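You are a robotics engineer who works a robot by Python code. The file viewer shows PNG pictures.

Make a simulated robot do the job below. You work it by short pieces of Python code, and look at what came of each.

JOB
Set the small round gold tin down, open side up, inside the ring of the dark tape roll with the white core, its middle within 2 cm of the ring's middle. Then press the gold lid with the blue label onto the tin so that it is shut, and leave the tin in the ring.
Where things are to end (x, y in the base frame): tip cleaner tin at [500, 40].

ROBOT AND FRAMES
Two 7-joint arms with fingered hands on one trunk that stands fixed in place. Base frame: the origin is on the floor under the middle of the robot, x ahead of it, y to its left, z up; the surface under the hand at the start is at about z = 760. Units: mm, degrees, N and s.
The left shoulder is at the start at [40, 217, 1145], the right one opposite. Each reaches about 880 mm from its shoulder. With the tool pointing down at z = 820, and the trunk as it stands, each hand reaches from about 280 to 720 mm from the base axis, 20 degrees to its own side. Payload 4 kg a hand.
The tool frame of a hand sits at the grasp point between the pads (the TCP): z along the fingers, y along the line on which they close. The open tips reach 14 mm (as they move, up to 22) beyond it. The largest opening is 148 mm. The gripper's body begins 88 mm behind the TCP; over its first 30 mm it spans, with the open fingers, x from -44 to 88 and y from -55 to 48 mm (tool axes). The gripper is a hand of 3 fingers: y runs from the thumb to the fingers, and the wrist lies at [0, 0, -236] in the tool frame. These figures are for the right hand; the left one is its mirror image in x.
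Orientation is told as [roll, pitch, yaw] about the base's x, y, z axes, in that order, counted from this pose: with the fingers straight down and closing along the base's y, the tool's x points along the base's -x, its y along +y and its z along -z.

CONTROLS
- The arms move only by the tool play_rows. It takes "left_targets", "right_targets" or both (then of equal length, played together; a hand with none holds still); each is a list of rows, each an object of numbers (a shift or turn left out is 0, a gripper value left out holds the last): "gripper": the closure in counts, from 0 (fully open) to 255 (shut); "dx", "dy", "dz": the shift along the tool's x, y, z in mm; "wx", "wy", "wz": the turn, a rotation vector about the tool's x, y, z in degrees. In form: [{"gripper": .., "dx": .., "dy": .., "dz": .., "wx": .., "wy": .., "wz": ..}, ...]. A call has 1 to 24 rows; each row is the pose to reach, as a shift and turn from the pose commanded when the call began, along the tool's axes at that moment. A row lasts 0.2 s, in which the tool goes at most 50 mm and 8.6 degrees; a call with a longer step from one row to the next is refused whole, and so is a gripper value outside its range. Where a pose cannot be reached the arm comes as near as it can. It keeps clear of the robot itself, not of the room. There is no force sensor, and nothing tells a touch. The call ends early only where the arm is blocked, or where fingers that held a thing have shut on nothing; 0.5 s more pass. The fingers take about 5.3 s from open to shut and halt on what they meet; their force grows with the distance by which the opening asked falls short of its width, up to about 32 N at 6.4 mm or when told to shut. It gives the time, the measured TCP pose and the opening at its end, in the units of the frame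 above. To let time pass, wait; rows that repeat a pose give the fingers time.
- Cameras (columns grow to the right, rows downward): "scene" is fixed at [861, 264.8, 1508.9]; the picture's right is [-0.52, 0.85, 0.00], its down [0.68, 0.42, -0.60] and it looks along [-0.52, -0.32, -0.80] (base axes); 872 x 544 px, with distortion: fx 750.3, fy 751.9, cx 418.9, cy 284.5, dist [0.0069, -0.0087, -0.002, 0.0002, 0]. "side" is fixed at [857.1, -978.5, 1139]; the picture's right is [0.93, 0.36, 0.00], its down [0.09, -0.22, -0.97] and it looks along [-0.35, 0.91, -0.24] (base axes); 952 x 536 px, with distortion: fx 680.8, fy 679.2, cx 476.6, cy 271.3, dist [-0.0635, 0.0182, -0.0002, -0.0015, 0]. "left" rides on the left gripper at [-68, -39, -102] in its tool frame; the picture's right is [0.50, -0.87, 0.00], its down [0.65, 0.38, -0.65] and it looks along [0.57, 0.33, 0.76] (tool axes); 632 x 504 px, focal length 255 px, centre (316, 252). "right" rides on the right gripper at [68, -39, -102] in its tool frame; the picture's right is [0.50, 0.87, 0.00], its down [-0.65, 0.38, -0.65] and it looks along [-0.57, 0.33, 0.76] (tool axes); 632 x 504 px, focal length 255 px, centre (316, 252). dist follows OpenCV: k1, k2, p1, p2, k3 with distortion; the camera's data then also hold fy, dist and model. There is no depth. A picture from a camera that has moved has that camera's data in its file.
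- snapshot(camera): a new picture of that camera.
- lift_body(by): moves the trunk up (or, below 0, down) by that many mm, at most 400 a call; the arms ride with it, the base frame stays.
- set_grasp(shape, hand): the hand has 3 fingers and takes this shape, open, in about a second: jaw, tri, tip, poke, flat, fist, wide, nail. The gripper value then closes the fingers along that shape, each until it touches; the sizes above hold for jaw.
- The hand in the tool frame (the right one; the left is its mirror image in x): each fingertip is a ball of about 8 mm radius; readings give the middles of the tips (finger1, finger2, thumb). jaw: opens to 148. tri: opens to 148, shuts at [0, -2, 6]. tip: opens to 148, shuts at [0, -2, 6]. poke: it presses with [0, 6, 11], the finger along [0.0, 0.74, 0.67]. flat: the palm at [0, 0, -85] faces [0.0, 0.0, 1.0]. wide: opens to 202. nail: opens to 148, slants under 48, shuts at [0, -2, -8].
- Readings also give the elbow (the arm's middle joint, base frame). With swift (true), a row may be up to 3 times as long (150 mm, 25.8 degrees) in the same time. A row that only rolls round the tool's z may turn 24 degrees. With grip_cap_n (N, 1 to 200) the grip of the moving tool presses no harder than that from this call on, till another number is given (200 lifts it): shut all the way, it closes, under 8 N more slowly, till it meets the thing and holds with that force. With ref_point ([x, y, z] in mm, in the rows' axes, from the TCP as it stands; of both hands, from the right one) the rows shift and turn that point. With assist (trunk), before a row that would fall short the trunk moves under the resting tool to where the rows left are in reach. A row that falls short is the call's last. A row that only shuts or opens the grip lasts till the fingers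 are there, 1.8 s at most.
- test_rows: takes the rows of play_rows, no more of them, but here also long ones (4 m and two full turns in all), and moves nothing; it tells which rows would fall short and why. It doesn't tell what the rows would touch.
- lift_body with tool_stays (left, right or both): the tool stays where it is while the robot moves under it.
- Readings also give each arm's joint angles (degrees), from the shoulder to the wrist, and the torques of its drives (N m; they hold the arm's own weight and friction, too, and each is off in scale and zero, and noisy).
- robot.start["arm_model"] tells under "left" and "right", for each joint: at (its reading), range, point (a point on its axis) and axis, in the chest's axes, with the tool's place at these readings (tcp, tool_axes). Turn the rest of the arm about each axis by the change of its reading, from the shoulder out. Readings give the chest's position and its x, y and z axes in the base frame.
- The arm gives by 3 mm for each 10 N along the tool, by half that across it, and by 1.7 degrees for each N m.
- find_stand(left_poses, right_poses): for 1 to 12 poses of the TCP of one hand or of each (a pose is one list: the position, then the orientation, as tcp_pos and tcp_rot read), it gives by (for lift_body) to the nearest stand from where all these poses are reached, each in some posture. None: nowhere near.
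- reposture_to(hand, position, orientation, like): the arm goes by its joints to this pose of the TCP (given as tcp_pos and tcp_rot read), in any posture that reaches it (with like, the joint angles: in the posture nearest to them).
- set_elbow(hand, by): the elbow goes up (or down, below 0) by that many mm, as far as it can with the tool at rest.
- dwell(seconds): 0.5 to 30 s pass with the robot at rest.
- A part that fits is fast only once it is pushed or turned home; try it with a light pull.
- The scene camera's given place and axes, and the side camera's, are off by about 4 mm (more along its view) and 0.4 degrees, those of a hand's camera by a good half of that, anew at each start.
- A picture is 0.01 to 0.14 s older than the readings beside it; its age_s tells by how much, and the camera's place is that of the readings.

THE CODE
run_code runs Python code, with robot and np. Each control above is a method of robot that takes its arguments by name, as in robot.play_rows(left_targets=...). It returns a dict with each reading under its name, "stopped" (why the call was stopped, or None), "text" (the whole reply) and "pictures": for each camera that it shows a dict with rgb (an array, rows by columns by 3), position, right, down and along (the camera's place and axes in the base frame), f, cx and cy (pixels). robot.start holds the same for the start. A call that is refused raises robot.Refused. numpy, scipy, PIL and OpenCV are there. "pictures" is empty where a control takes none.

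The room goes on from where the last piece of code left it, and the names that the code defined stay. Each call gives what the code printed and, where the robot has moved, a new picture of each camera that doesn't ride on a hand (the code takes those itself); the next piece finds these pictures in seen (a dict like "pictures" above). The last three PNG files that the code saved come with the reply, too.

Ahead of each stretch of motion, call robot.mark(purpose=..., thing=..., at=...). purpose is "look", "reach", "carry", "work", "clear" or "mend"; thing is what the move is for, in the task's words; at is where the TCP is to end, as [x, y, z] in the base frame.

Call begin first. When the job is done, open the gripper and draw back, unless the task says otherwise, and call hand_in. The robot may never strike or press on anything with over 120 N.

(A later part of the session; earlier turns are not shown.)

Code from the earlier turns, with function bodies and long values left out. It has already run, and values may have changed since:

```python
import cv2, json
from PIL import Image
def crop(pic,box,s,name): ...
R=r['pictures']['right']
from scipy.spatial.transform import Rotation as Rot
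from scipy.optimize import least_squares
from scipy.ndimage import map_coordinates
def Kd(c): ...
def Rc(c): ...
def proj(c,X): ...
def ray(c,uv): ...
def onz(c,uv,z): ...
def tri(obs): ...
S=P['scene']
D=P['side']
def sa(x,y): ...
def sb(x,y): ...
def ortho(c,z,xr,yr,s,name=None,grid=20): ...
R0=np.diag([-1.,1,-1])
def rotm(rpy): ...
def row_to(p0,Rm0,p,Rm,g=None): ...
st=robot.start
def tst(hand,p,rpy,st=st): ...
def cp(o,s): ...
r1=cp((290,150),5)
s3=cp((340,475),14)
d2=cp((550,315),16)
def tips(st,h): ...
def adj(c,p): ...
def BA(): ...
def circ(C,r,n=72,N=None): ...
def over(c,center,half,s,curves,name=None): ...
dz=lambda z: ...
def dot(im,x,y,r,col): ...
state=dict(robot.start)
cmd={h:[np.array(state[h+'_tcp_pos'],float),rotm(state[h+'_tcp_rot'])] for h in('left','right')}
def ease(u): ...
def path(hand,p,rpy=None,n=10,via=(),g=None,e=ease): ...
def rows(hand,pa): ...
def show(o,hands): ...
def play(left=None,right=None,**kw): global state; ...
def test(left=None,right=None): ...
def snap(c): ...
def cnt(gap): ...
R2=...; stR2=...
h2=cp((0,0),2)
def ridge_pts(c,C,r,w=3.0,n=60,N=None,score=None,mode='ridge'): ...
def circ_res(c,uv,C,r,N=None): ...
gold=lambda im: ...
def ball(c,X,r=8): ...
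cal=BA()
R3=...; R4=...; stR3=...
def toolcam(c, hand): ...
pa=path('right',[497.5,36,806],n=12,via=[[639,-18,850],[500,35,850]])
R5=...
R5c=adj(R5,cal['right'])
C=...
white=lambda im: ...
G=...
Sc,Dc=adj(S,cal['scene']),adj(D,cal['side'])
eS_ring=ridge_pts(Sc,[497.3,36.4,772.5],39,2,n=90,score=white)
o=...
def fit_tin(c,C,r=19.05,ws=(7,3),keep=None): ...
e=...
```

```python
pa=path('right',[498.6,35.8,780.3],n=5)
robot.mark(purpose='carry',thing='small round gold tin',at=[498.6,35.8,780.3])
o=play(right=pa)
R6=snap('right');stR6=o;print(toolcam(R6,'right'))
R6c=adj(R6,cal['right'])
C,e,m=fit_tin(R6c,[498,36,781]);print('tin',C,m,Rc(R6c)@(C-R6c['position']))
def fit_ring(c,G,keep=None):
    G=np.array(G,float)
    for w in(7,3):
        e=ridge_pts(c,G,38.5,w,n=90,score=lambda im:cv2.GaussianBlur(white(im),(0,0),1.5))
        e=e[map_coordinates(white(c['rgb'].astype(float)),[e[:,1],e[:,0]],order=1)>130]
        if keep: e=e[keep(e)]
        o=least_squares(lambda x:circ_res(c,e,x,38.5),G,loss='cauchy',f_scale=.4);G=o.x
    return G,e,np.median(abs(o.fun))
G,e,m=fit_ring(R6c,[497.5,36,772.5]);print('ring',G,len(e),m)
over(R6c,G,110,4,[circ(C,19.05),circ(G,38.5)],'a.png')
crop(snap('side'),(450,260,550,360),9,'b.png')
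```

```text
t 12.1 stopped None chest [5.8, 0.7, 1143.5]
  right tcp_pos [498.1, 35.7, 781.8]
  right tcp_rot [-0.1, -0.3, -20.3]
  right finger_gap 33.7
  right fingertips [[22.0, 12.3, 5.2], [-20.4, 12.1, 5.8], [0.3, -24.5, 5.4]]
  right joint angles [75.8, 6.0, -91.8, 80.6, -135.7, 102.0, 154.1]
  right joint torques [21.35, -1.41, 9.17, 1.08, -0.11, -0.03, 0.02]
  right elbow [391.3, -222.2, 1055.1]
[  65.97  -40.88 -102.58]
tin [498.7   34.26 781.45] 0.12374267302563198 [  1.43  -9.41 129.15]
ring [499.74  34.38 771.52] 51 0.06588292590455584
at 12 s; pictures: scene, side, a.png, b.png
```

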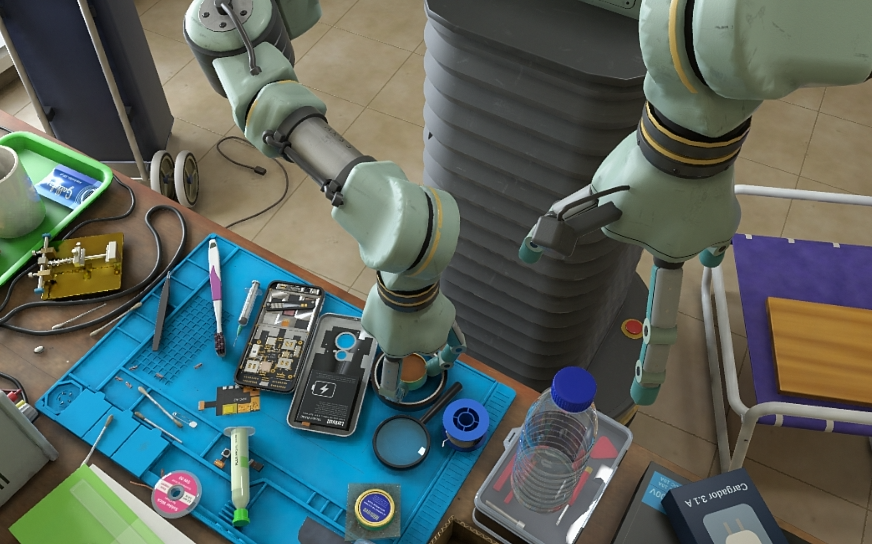

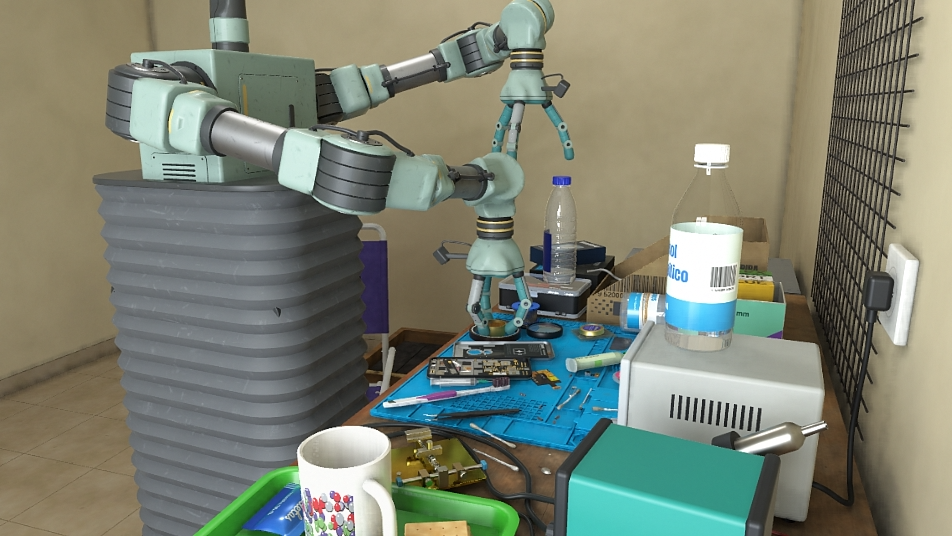

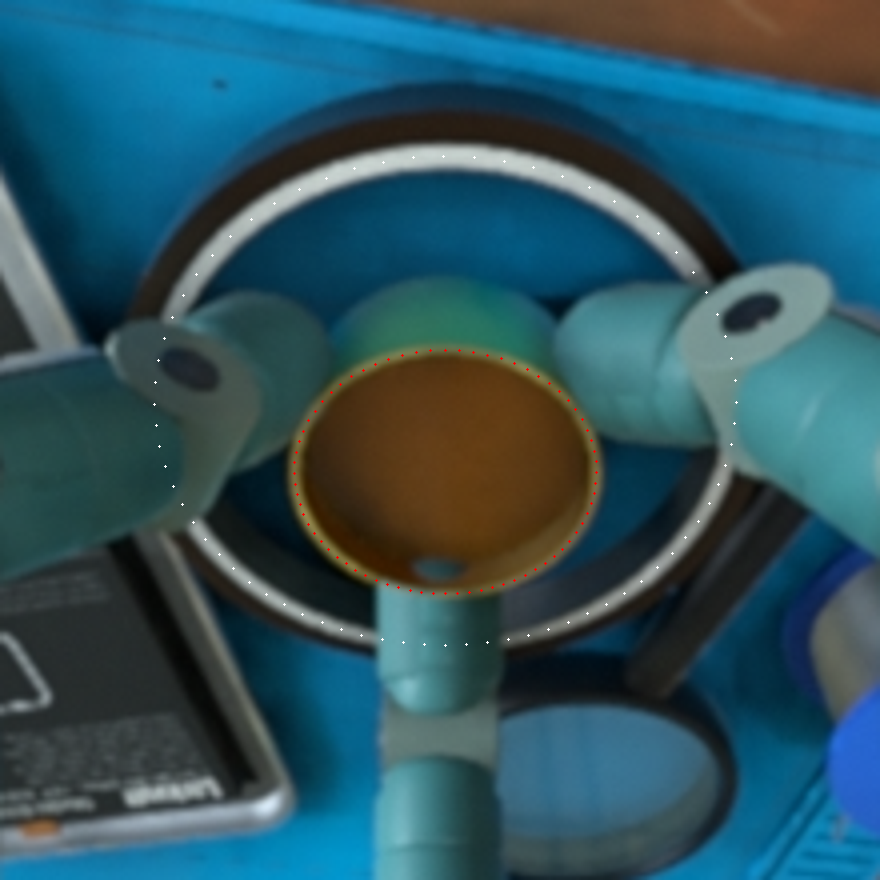

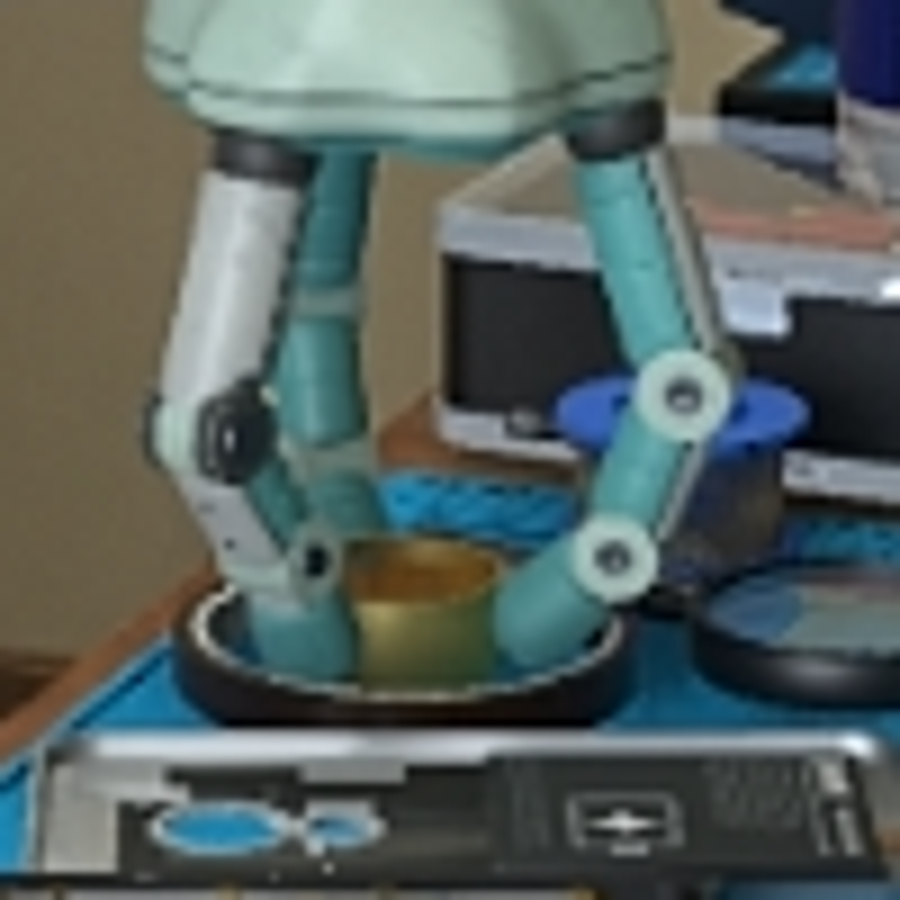

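```python
p0,Rm0=cmd['right']
robot.mark(purpose='clear',thing='small round gold tin',at=[475,-165,890])
pa=[(p0,Rm0,cnt(44)),(p0+dz(2),Rm0,cnt(47)),(p0+dz(8),Rm0,cnt(52)),(p0+dz(19),Rm0,cnt(56))]
save=cmd['right'];cmd['right']=[p0+dz(19),Rm0]
pa+=path('right',[475,-165,890],[0,0,15],n=10,via=[p0+dz(100)],g=cnt(70),e=lambda u:(ease(0.2+0.8*u)-ease(0.2))/(1-ease(0.2)))
cmd['right']=save
print(np.array([q for q,_,_ in pa]))
if test(right=pa):
    o=play(right=pa)
    R7=snap('right');stR7=o
    Image.fromarray(R7['rgb']).resize((1264,1008),Image.BICUBIC).save('a.png')
```

```text
[[ 498.6    35.8   780.3 ]
 [ 498.6    35.8   782.3 ]
 [ 498.6    35.8   788.3 ]
 [ 498.6    35.8   799.3 ]
 [ 498.39   33.99  814.02]
 [ 497.54   26.79  830.42]
 [ 495.81   12.09  846.55]
 [ 493.12  -10.84  860.81]
 [ 489.59  -40.9   872.19]
 [ 485.56  -75.17  880.33]
 [ 481.54 -109.34  885.49]
 [ 478.12 -138.48  888.34]
 [ 475.81 -158.09  889.64]
 [ 475.   -165.    890.  ]]
every row is in reach
right fingertips at the last pose, as now bent (base frame): [[450.0, -159.0, 885.0], [491.0, -149.0, 886.0], [481.0, -189.0, 885.0]]
t 16.7 stopped None chest [4.6, 1.0, 1144.5]
  right tcp_pos [475.7, -164.5, 892.2]
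  right tcp_rot [0.1, 0.0, 14.7]
  right finger_gap 70.2
  right fingertips [[38.2, 21.5, 6.2], [-36.3, 22.3, 5.8], [0.0, -43.7, 6.3]]
  right joint angles [90.2, 37.6, -93.1, 107.8, -124.1, 105.2, 112.4]
  right joint torques [19.25, -0.43, 9.77, -0.72, -0.07, 0.01, 0.02]
  right elbow [345.4, -421.4, 1144.2]
at 17 s; pictures: scene, side, a.png
```

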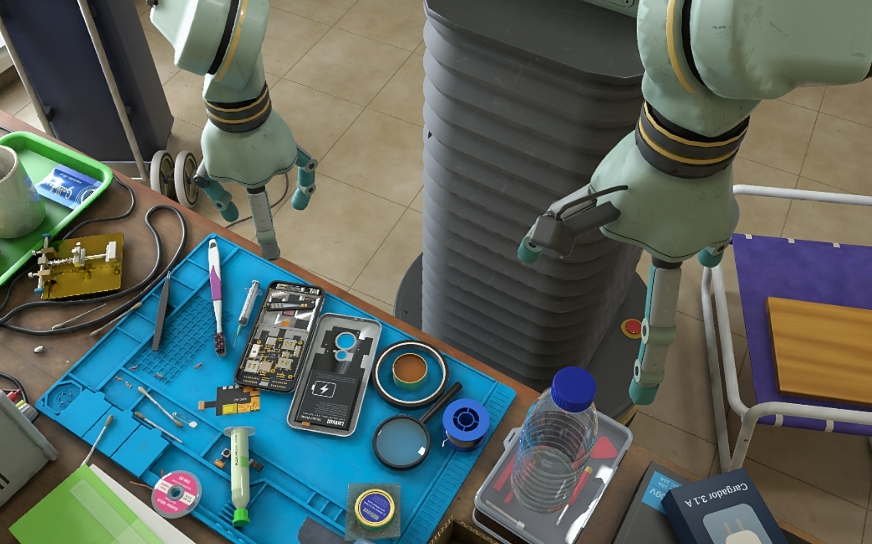

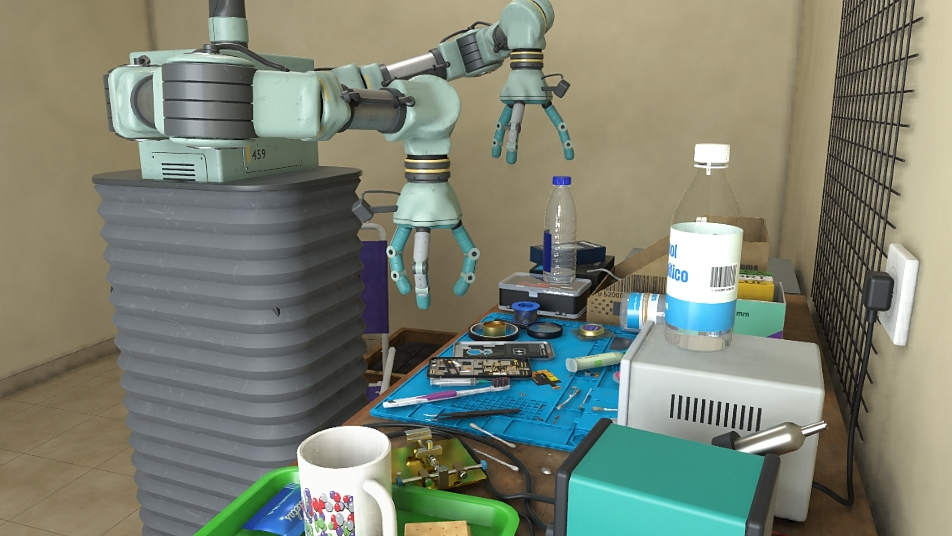

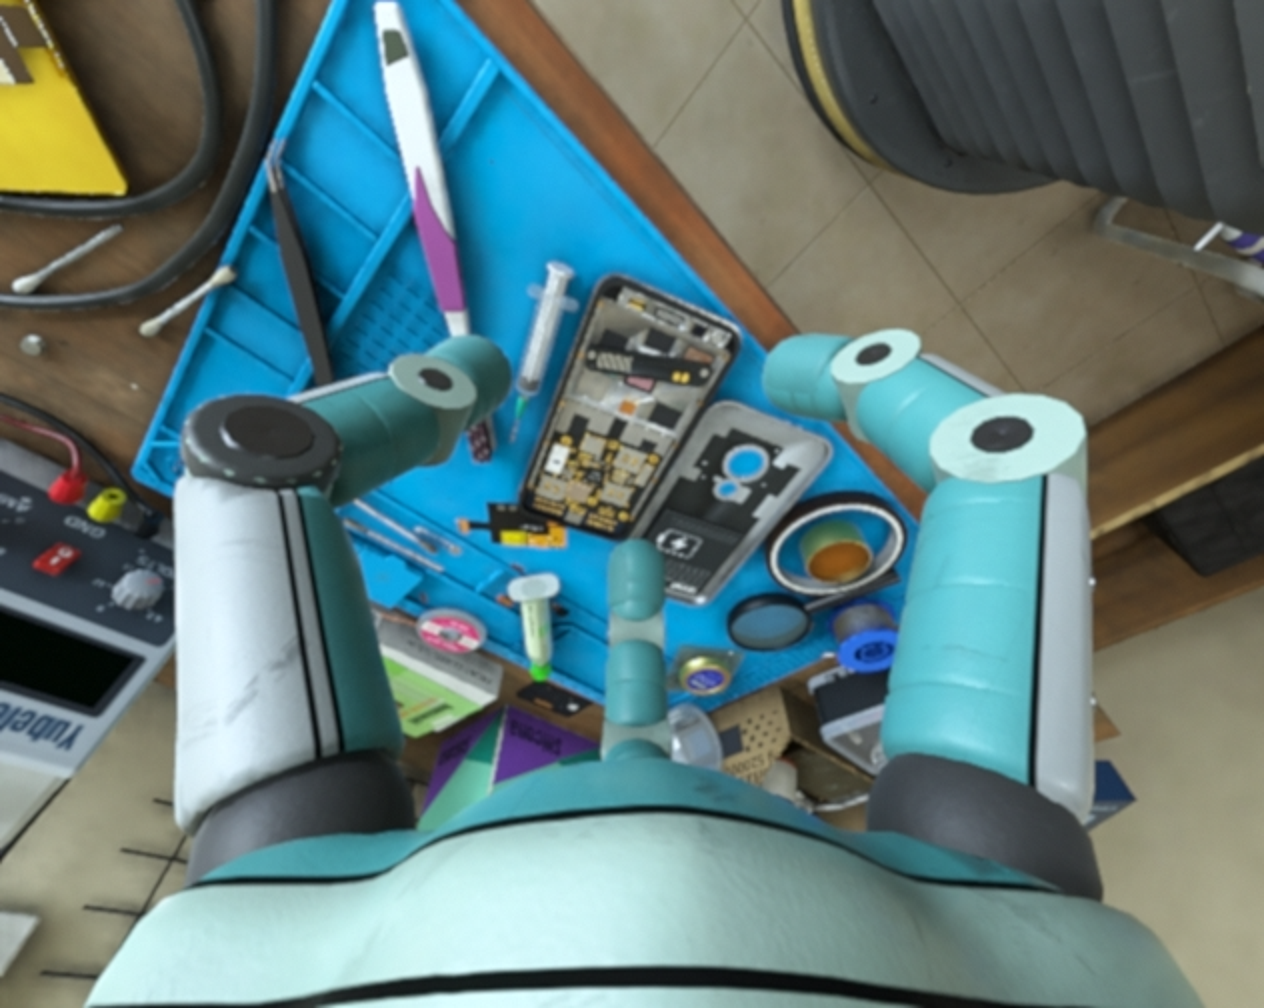

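```python
S7=seen['scene'];D7=seen['side']
Rcam=adj(R,cal['right']);R2c=adj(R2,cal['right']);R7c=adj(R7,cal['right']);R3c=adj(R3,cal['right'])
print('carton top corner',tri([(Sc,sa(805,795)),(Dc,sb(738,145)),(R2c,h2(1225,460))]))
print('carton bottom corner',tri([(Dc,sb(736,258)),(R2c,h2(1122,392)),(R5c,h2(838,648))]))
print('plate c1',tri([(Sc,s3(117,112)),(Rcam,r1(590,595)),(Dc,d2(500,395))]))
print('plate c2',tri([(Sc,s3(850,128)),(Rcam,r1(760,588)),(R2c,h2(985,331)),(R5c,h2(721,623)),(Dc,d2(335,240))]))
print('plate c3',tri([(Sc,s3(845,865)),(R5c,h2(750,688))]))
print('plate c4',tri([(Sc,s3(62,930)),(Rcam,r1(555,728)),(R2c,h2(846,513)),(Dc,d2(1045,315))]))
J=np.array([697,108,795.]);
cur=[circ(J,33,N=[1,0.1,0]),circ(J+[70,7,0],33,N=[1,0.1,0])]
Image.fromarray(np.vstack([np.hstack([over(c,J,60,4,cur) for c in (Sc,Dc,Rcam)]),np.hstack([over(c,J,60,4,cur) for c in (R2c,R5c,R7c)])])).save('a.png')
Image.fromarray(R3['rgb']).resize((1264,1008),Image.BICUBIC).save('b.png')
```

```text
carton top corner (array([624.92, 164.31, 803.28]), [array([ 0.9, -1.6]), array([0.8, 0.2]), array([-1.2,  0.1])])
carton bottom corner (array([624.61, 161.42, 762.81]), [array([-0.2, -0. ]), array([-0.3,  0.8]), array([ 0. , -0.3])])
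plate c1 (array([638.41,  50.07, 768.19]), [array([0.1, 0.3]), array([-0.2,  0.1]), array([-0.3, -0.1])])
plate c2 (array([610.54,  95.73, 766.33]), [array([-0.3,  0.1]), array([-0.4,  0.1]), array([0.9, 0.2]), array([0.3, 0.1]), array([-0.3,  0.2])])
plate c3 (array([657.78, 125.04, 770.27]), [array([-0.6, -0.1]), array([ 0.6, -0.1])])
plate c4 (array([689.53,  81.18, 772.1 ]), [array([ 0. , -1.2]), array([0.1, 0.1]), array([ 0.4, -0.5]), array([0.9, 0.2])])
at 17 s; pictures: a.png, b.png
```

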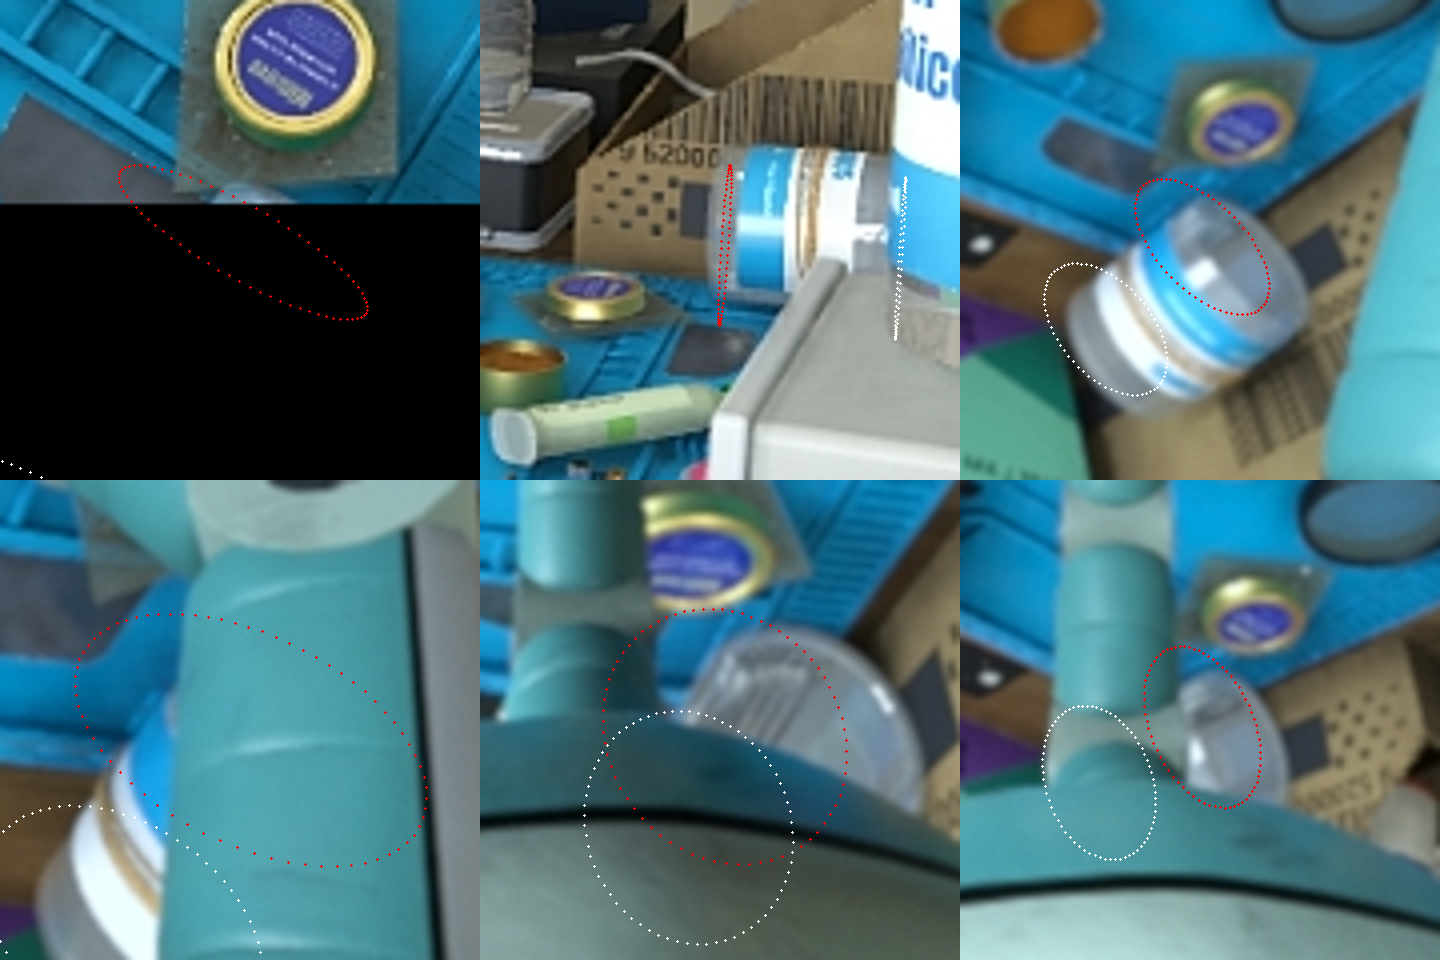

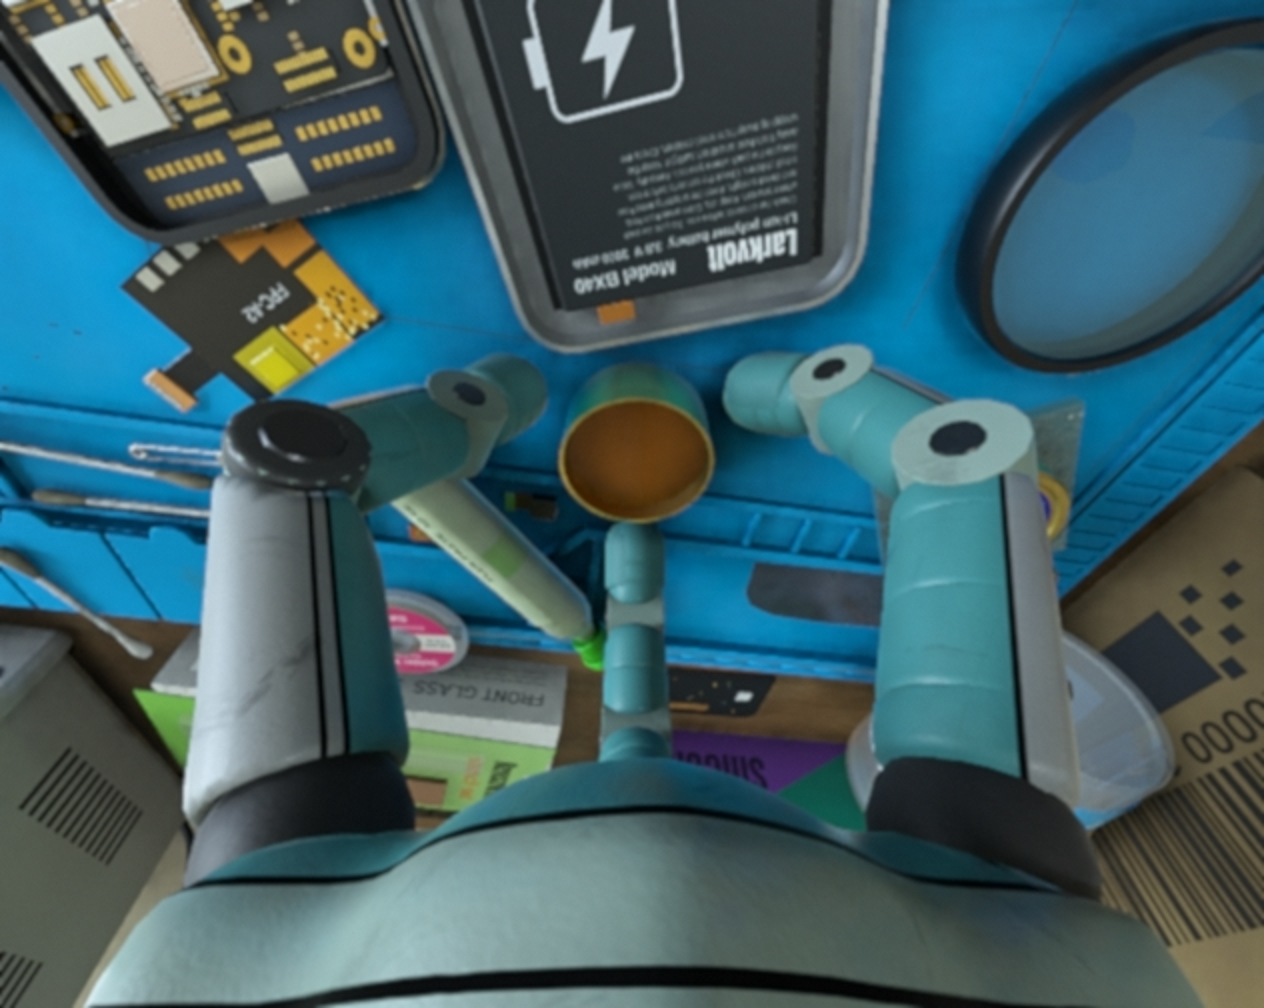

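```python
bl=lambda im:(im[...,0]+im[...,1])/2-im[...,2]
lid=np.array([647.9,89.7,776.3]);N0=[-0.074,-0.009,1]
obs=[]
for c in(Sc,Dc,Rcam,R7c):
    C=lid.copy()
    for w in(2.5,1.5):
        e=ridge_pts(c,C,15.3,w,N=N0,score=bl,mode='rise')
        o=least_squares(lambda x:circ_res(c,e,C+x[0]*c['right']+x[1]*c['down'],x[2],N=N0),[0,0,15.3],loss='cauchy',f_scale=.3)
        C=C+o.x[0]*c['right']+o.x[1]*c['down']
    obs.append((c,e,C));print(C,o.x[2],np.median(abs(o.fun)))
def rs(x): return np.concatenate([circ_res(c,e,C+x[3+3*i]*c['right']+x[4+3*i]*c['down'],x[2],N=[x[0],x[1],1])+(x[5+3*i] if i else 0) for i,(c,e,C) in enumerate(obs)])
o=least_squares(rs,np.r_[N0[:2],15.3,np.zeros(12)],loss='cauchy',f_scale=.3);print('tilt',np.degrees(o.x[:2]),o.x[2:])
def Rtilt(N,yaw):
    N=np.array(N,float);N/=np.linalg.norm(N);ax=np.cross([0,0,1.],N);s=np.linalg.norm(ax)
    return (Rot.from_rotvec(ax/s*np.arcsin(s)).as_matrix() if s>1e-9 else np.eye(3))@rotm([0,0,yaw])
bot=[(np.array([557,224,z]),r) for z,r in((1000,17),(985,20),(960,29),(930,33),(900,33),(860,33),(830,33))]
def seg(a,b,p): t=np.clip((p-a)@(b-a)/((b-a)@(b-a)),0,1);return np.linalg.norm(a+t*(b-a)-p)
def clear(pa,gap0,gap1,drop=15):
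    sh=np.array([40,216,1145.])
    for i,(q,Rm,g) in enumerate(pa):
        w=q+Rm@[0,0,-236];d=np.linalg.norm(w-sh);u=(w-sh)/d;a=(366.4**2-279.4**2+d*d)/(2*d);h=np.sqrt(max(0,366.4**2-a*a))
        side=np.cross([0,0,1.],u);side/=np.linalg.norm(side);el=sh+a*u+h*side-dz(drop)
        gap=max(gap1,gap0-5*i);r=gap/2+8
        fa=min(seg(el,w,p)-r_ for p,r_ in bot)
        hd=min(seg(w,q+Rm@[0,0,-88],p)-r_ for p,r_ in bot)-55
        fi=min(seg(q+Rm@[r*np.cos(t),r*np.sin(t),6],q+Rm@[(38+.5*r)*np.cos(t),(38+.5*r)*np.sin(t),-40],p)-r_ for p,r_ in bot for t in np.radians([30,150,270]))-10
        ca=min(np.linalg.norm(q+Rm@[-75,-43,-110]-p)-r_ for p,r_ in bot)-25
        print(i,q.round(),'d',round(d),'elbow',el.round(),'forearm axis',round(fa),'hand',round(hd),'fingers',round(fi),'cam',round(ca))
cmd['left']=[np.array([487.3,229.3,1050.5]),rotm([0,0,0])]
RL=Rtilt(N0,-58)
pa=path('left',lid+RL@[0,0,-52],RL,n=19,via=[[520,80,1075],[632,80,1010]],g=cnt(53))
clear(pa,148,53);test(left=pa)
print(robot.test_rows(left_targets=[row_to(*cmd['left'],lid+RL@[0,0,-52],RL),row_to(*cmd['left'],lid+RL@[0,0,-4],RL),row_to(*cmd['left'],[498,36,820],rotm([0,0,-58])),row_to(*cmd['left'],[498,36,775],rotm([0,0,-58]))])['text'])
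```

```text
[647.77  89.78 776.35] 15.033893808162237 0.05259760819614803
[647.55  89.53 776.16] 14.003312887065869 0.14494974603744404
[648.28  89.68 776.58] 14.578591809177484 0.08654041270394558
[649.94  88.08 776.58] 14.52949245485024 0.14889324879789595
tilt [-2.91  0.69] [ 14.94   0.01  -0.   -13.49  -0.1   -0.03  -0.27   0.02  -0.05  -0.09
   0.03   0.    -0.09]
0 [ 488.  226. 1051.] d 470 elbow [ 316.  440. 1219.] forearm axis 277 hand 83 fingers 35 cam 124
1 [ 490.  217. 1052.] d 472 elbow [ 321.  433. 1220.] forearm axis 277 hand 84 fingers 29 cam 129
2 [ 494.  204. 1054.] d 476 elbow [ 329.  423. 1220.] forearm axis 276 hand 85 fingers 24 cam 136
3 [ 500.  187. 1055.] d 482 elbow [ 338.  408. 1221.] forearm axis 274 hand 87 fingers 25 cam 146
4 [ 509.  168. 1055.] d 491 elbow [ 349.  391. 1220.] forearm axis 270 hand 90 fingers 35 cam 158
5 [ 520.  149. 1053.] d 502 elbow [ 360.  372. 1218.] forearm axis 264 hand 93 fingers 52 cam 171
6 [ 533.  132. 1048.] d 515 elbow [ 370.  352. 1214.] forearm axis 255 hand 95 fingers 64 cam 183
7 [ 549.  117. 1039.] d 529 elbow [ 378.  334. 1208.] forearm axis 243 hand 95 fingers 54 cam 193
8 [ 565.  105. 1025.] d 542 elbow [ 385.  317. 1199.] forearm axis 229 hand 93 fingers 48 cam 200
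9 [ 582.   96. 1007.] d 555 elbow [ 392.  302. 1188.] forearm axis 212 hand 90 fingers 47 cam 203
10 [597.  90. 986.] d 567 elbow [ 396.  289. 1175.] forearm axis 194 hand 86 fingers 47 cam 203
11 [611.  87. 961.] d 577 elbow [ 400.  278. 1160.] forearm axis 175 hand 83 fingers 50 cam 202
12 [623.  86. 934.] d 585 elbow [ 402.  270. 1144.] forearm axis 155 hand 80 fingers 52 cam 198
13 [631.  86. 907.] d 592 elbow [ 403.  264. 1129.] forearm axis 135 hand 75 fingers 56 cam 192
14 [637.  87. 882.] d 597 elbow [ 404.  258. 1114.] forearm axis 118 hand 73 fingers 60 cam 188
15 [641.  88. 860.] d 601 elbow [ 403.  255. 1101.] forearm axis 103 hand 71 fingers 65 cam 184
16 [643.  89. 843.] d 604 elbow [ 403.  252. 1091.] forearm axis 93 hand 70 fingers 69 cam 181
17 [644.  89. 832.] d 606 elbow [ 402.  250. 1085.] forearm axis 86 hand 69 fingers 70 cam 179
18 [644.  89. 828.] d 606 elbow [ 402.  249. 1083.] forearm axis 84 hand 69 fingers 71 cam 179
every row is in reach
left fingertips at the last pose, as now bent (base frame): [[716.0, 50.0, 829.0], [641.0, 170.0, 824.0], [574.0, 45.0, 818.0]]
every row is in reach
left fingertips at the last pose, as now bent (base frame): [[570.0, -3.0, 770.0], [494.0, 117.0, 770.0], [428.0, -8.0, 770.0]]
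at 17 s; pictures: scene, side
```

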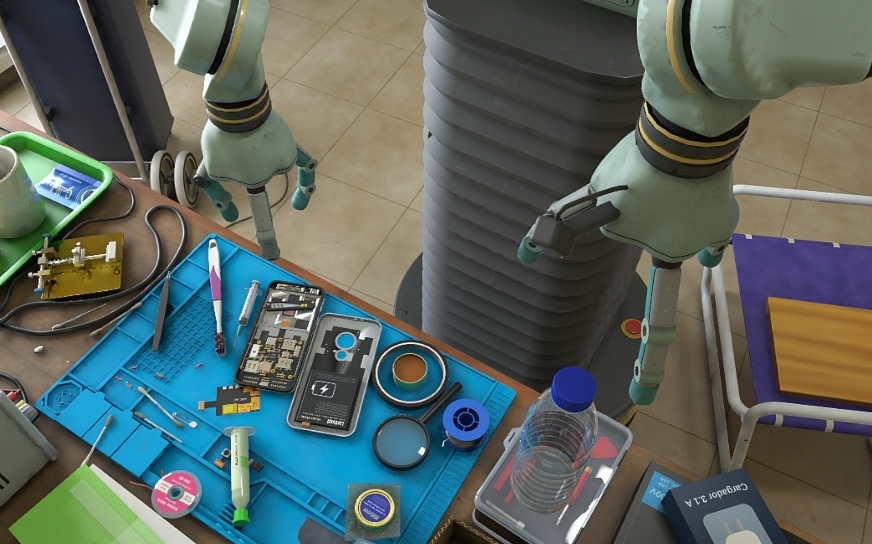

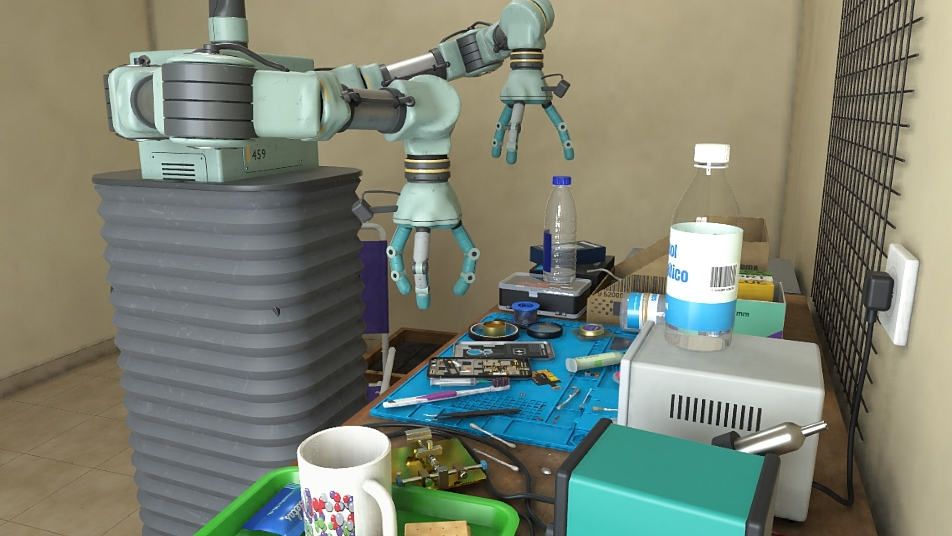

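```python
AM=robot.start['arm_model']
def fk(h,q,lift=0):
    m=AM[h];Rm=np.eye(3);t=np.zeros(3);Ps=[];As=[]
    for p,a,q0,qi in zip(m['point'],m['axis'],m['at'],q):
        p=np.array(p);a=np.array(a)/np.linalg.norm(a)
        Ps.append(Rm@p+t);As.append(Rm@a)
        Rj=Rot.from_rotvec(a*np.radians(qi-q0)).as_matrix()
        t=t+Rm@(p-Rj@p);Rm=Rm@Rj
    Cp=np.array(state['chest position'])+dz(lift);Ca=np.array(state['chest axes']).T
    return Cp+Ca@(Rm@m['tcp']+t),Ca@Rm@np.array(m['tool_axes']).T,Cp+np.array(Ps)@Ca.T,np.array(As)@Ca.T
def follow(h,q,poses,lift=0):
    q=np.array(q,float);out=[]
    for p,Rm,_ in poses:
        for it in range(25):
            t,Rt,Ps,As=fk(h,q,lift)
            e=np.r_[(p-t)/1000,Rot.from_matrix(Rm@Rt.T).as_rotvec()]
            Jm=np.vstack([np.cross(As,(t-Ps)/1000).T,As.T])
            q+=np.degrees(Jm.T@np.linalg.solve(Jm@Jm.T+1e-5*np.eye(6),e))*(0.25 if it<12 else 1)
        out.append(q.copy())
    return out
# validate on the right arm's record
save=cmd['right'];cmd['right']=[np.array(st['right_tcp_pos']),rotm(st['right_tcp_rot'])]
pr=path('right',[640,-18,830],[0,0,-20],n=14,via=[[632,-30,915]]);cmd['right']=save
off=fk('right',st['right_joint angles'])[0]-st['right_tcp_pos']
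q=follow('right',st['right_joint angles'],[(p+off,a,b) for p,a,b in pr])[-1];print(q,fk('right',q)[2][3],stR2['right_joint angles'],stR2['right_elbow'])
print('fk',fk('right',stR3['right_joint angles'])[0],stR3['right_tcp_pos'],fk('right',stR3['right_joint angles'])[2][[3,5]],stR3['right_elbow'])
off=fk('left',state['left_joint angles'])[0]-state['left_tcp_pos'];print(off)
RF=rotm([0,0,-58])
full=pa+[(lid+RL@[0,0,-5],RL,0),(lid+RL@[0,0,-25],RL,0),(np.array([620,75,820.]),RF,0),(np.array([590,65,825.]),RF,0),(np.array([550,50,825.]),RF,0),(np.array([498,36,810.]),RF,0),(np.array([498,36,780.]),RF,0)]
for lift in(0,80):
  print('lift',lift)
  for q,(p,_,_) in list(zip(follow('left',state['left_joint angles'],[(p+off,a,b) for p,a,b in full],lift),full))[16:]:
    t,Rt,Ps,As=fk('left',q,lift);Ps=Ps-off*[1,1,1];w=Ps[5];e_=w+As[4]*280
    b=bot[0][0]
    print(p.round(),q.round(),'elbow',Ps[3].round(),'axis-to-bottle',round(min(seg(e_,w,b_)-r_ for b_,r_ in bot)),'at',round((b-w)@As[4]))
```

```text
[  82.67   -3.49  -89.47   34.17 -126.57  101.89  116.22] [ 398.93 -163.62 1099.38] [82.8, -3.3, -90.0, 34.8, -126.2, 101.2, 117.3] [400.9, -167.0, 1099.0]
fk [637.27 -17.77 785.63] [642.2, -18.3, 781.9] [[ 390.42 -141.51 1072.07]
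 [ 635.45  -17.19 1021.33]] [390.9, -142.5, 1071.9]
[-5.56  0.74  2.83]
lift 0
[643.  89. 843.] [  88.   11. -102.   55. -115.   91. -129.] elbow [ 409.  255. 1127.] axis-to-bottle 98 at 128
[644.  89. 832.] [  87.   10. -102.   54. -115.   90. -130.] elbow [ 409.  253. 1120.] axis-to-bottle 91 at 129
[644.  89. 828.] [  87.   10. -102.   54. -115.   90. -130.] elbow [ 408.  253. 1118.] axis-to-bottle 88 at 129
[648.  90. 781.] [  82.    8. -102.   48. -115.   86. -132.] elbow [ 406.  239. 1086.] axis-to-bottle 60 at 135
[646.  89. 801.] [  84.    9. -102.   51. -115.   88. -131.] elbow [ 407.  246. 1100.] axis-to-bottle 71 at 132
[620.  75. 820.] [  86.   10. -102.   55. -113.   93. -130.] elbow [ 409.  248. 1113.] axis-to-bottle 88 at 135
[590.  65. 825.] [  87.   13. -102.   67. -115.   93. -121.] elbow [ 407.  268. 1119.] axis-to-bottle 96 at 132
[550.  50. 825.] [  87.   15. -101.   79. -118.   93. -111.] elbow [ 405.  281. 1120.] axis-to-bottle 107 at 137
[498.  36. 810.] [  86.   16. -102.   91. -122.   92. -100.] elbow [ 402.  291. 1110.] axis-to-bottle 115 at 153
[498.  36. 780.] [  83.   16. -103.   89. -124.   90.  -99.] elbow [ 400.  287. 1090.] axis-to-bottle 103 at 157
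lift 80
[643.  89. 843.] [  80.    8. -102.   48. -116.   84. -129.] elbow [ 404.  238. 1155.] axis-to-bottle 112 at 114
[644.  89. 832.] [  79.    7. -102.   46. -116.   83. -131.] elbow [ 403.  234. 1148.] axis-to-bottle 105 at 115
[644.  89. 828.] [  79.    7. -102.   46. -116.   83. -131.] elbow [ 403.  232. 1146.] axis-to-bottle 102 at 115
[648.  90. 781.] [  73.    2. -101.   33. -114.   78. -137.] elbow [ 394.  202. 1113.] axis-to-bottle 81 at 121
[646.  89. 801.] [  76.    5. -102.   39. -115.   80. -134.] elbow [ 398.  217. 1127.] axis-to-bottle 88 at 119
[620.  75. 820.] [  78.    6. -102.   46. -114.   86. -131.] elbow [ 402.  227. 1141.] axis-to-bottle 103 at 121
[590.  65. 825.] [  79.   10. -103.   60. -117.   85. -121.] elbow [ 402.  252. 1148.] axis-to-bottle 109 at 119
[550.  50. 825.] [  79.   13. -103.   73. -120.   86. -111.] elbow [ 400.  268. 1149.] axis-to-bottle 119 at 124
[498.  36. 810.] [  78.   14. -104.   85. -126.   85.  -99.] elbow [ 396.  279. 1138.] axis-to-bottle 128 at 141
[498.  36. 780.] [  74.   13. -105.   81. -127.   83.  -99.] elbow [ 391.  273. 1118.] axis-to-bottle 117 at 146
at 17 s; pictures: none, as the robot has not moved
```

```python
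N0=[-0.066,0.0,1];RL=Rtilt(N0,-58)
pa=path('left',lid+RL@[0,0,-50],RL,n=19,via=[[520,80,1075],[630,78,1010]],g=cnt(52))
if test(left=pa):
    robot.mark(purpose='reach',thing='gold lid with the blue label',at=[648,90,783])
    o=play(left=pa)
    L1=snap('left');stL1=o;print(toolcam(L1,'left'),cmd['left'][0],Rot.from_matrix(RL@R0).as_euler('xyz',degrees=True))
    Image.fromarray(L1['rgb']).resize((1264,1008),Image.BICUBIC).save('a.png')
```

```text
every row is in reach
left fingertips at the last pose, as now bent (base frame): [[716.0, 50.0, 827.0], [641.0, 171.0, 822.0], [575.0, 45.0, 817.0]]
t 21.7 stopped None chest [5.7, -1.4, 1145.1]
  left tcp_pos [644.3, 87.8, 826.4]
  left tcp_rot [3.1, -1.8, -58.0]
  left finger_gap 52.2
  left fingertips [[-29.7, 17.3, 6.7], [29.3, 16.6, 6.1], [0.1, -34.7, 6.3]]
  left joint angles [87.6, 10.1, -103.4, 53.2, -112.3, 88.9, -130.8]
  left joint torques [22.37, 0.71, 6.13, -0.72, 0.3, -0.11, -0.09]
  left elbow [401.9, 251.4, 1126.8]
[ -67.27  -37.63 -104.02] [644.61  89.7  826.19] [  3.2   -2.   -58.06]
at 22 s; pictures: scene, side, a.png
```

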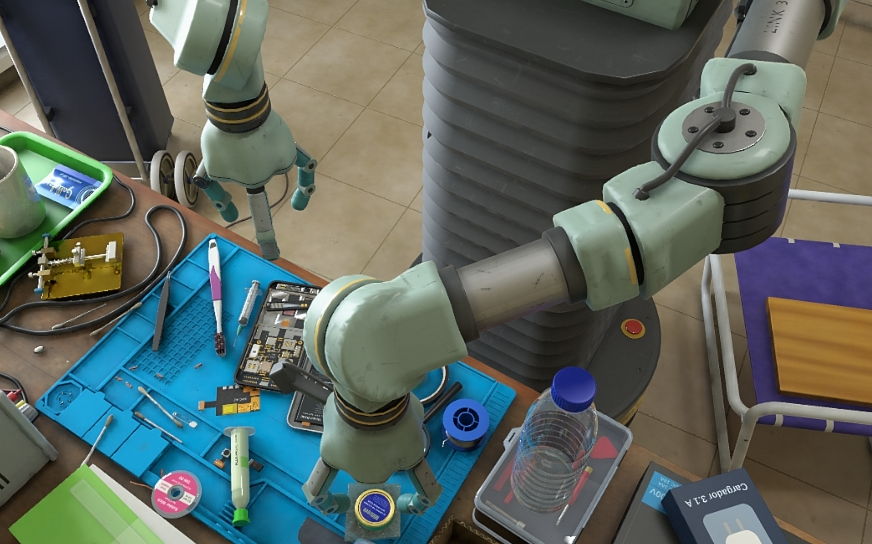

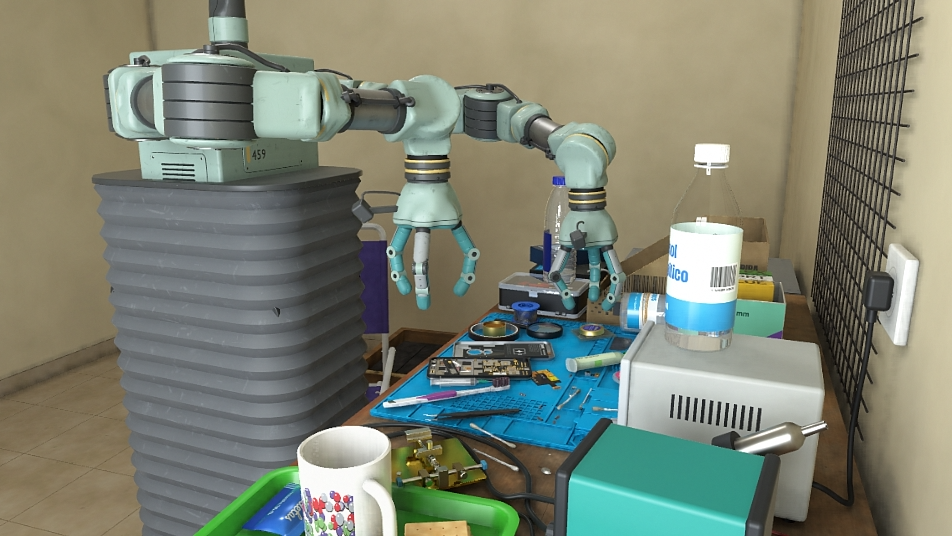

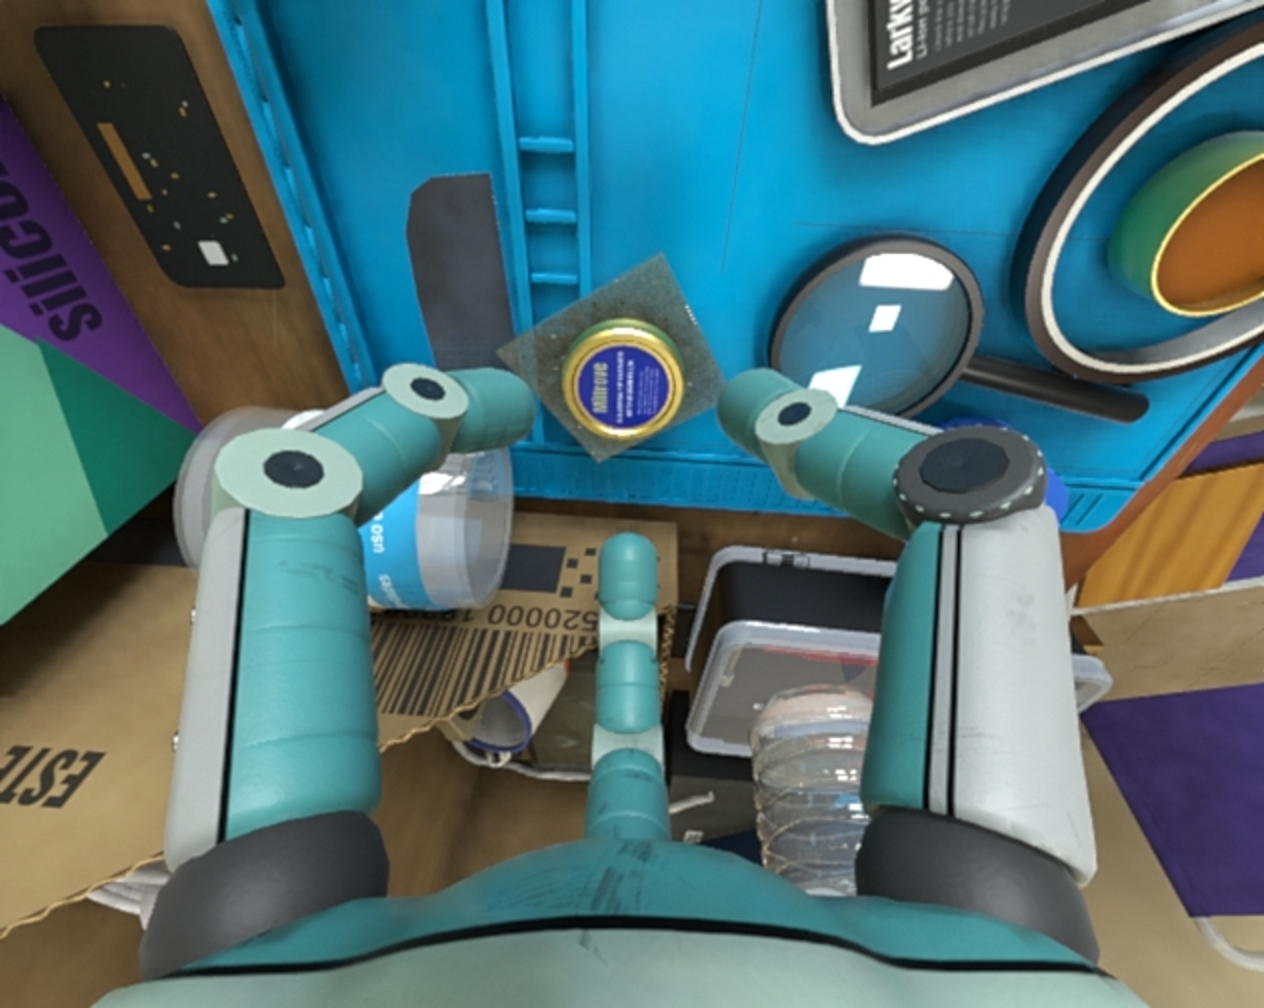

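```python
S8=seen['scene'];D8=seen['side'];R8=snap('right')
crop(L1,(230,110,390,310),6,'a.png');crop(S8,(295,440,455,544),7,'b.png');crop(D8,(535,240,645,350),9,'c.png')
L1c=adj(L1,cal['left'])
def fit_label(c,C,N,r=15.0,ws=(6,2),tilt=False):
    C=np.array(C,float);N=list(N)
    for w in ws:
        e=ridge_pts(c,C,r,w,N=N,score=bl,mode='rise')
        o=least_squares(lambda x:circ_res(c,e,x,r,N=N),C,loss='cauchy',f_scale=.3);C=o.x
    if tilt:
        o=least_squares(lambda x:circ_res(c,e,x[:3],r,N=[x[3],x[4],1]),np.r_[C,N[:2]],loss='cauchy',f_scale=.3);return o.x[:3],np.degrees(o.x[3:]),np.median(abs(o.fun))
    return C,e,np.median(abs(o.fun))
C0=onz(L1c,[h2(622,387)],776.3)[0];print(C0)
print(fit_label(L1c,C0,N0,tilt=True));print(fit_label(L1c,C0,N0)[::2])
print(onz(L1c,[h2(663,252)],768.2),onz(L1c,[h2(600,464)],770.3),onz(L1c,[h2(497,353)],772.1))
```

```text
[648.36  93.3  776.3 ]
(array([648.04,  93.99, 776.16]), array([-3.62,  0.16]), np.float64(0.0314741523776523))
(array([648.05,  94.05, 776.05]), np.float64(0.011520904725310747))
[[637.94  53.64 768.2 ]] [[656.53 129.71 770.3 ]] [[690.05  86.05 772.1 ]]
at 22 s; pictures: a.png, b.png, c.png
```

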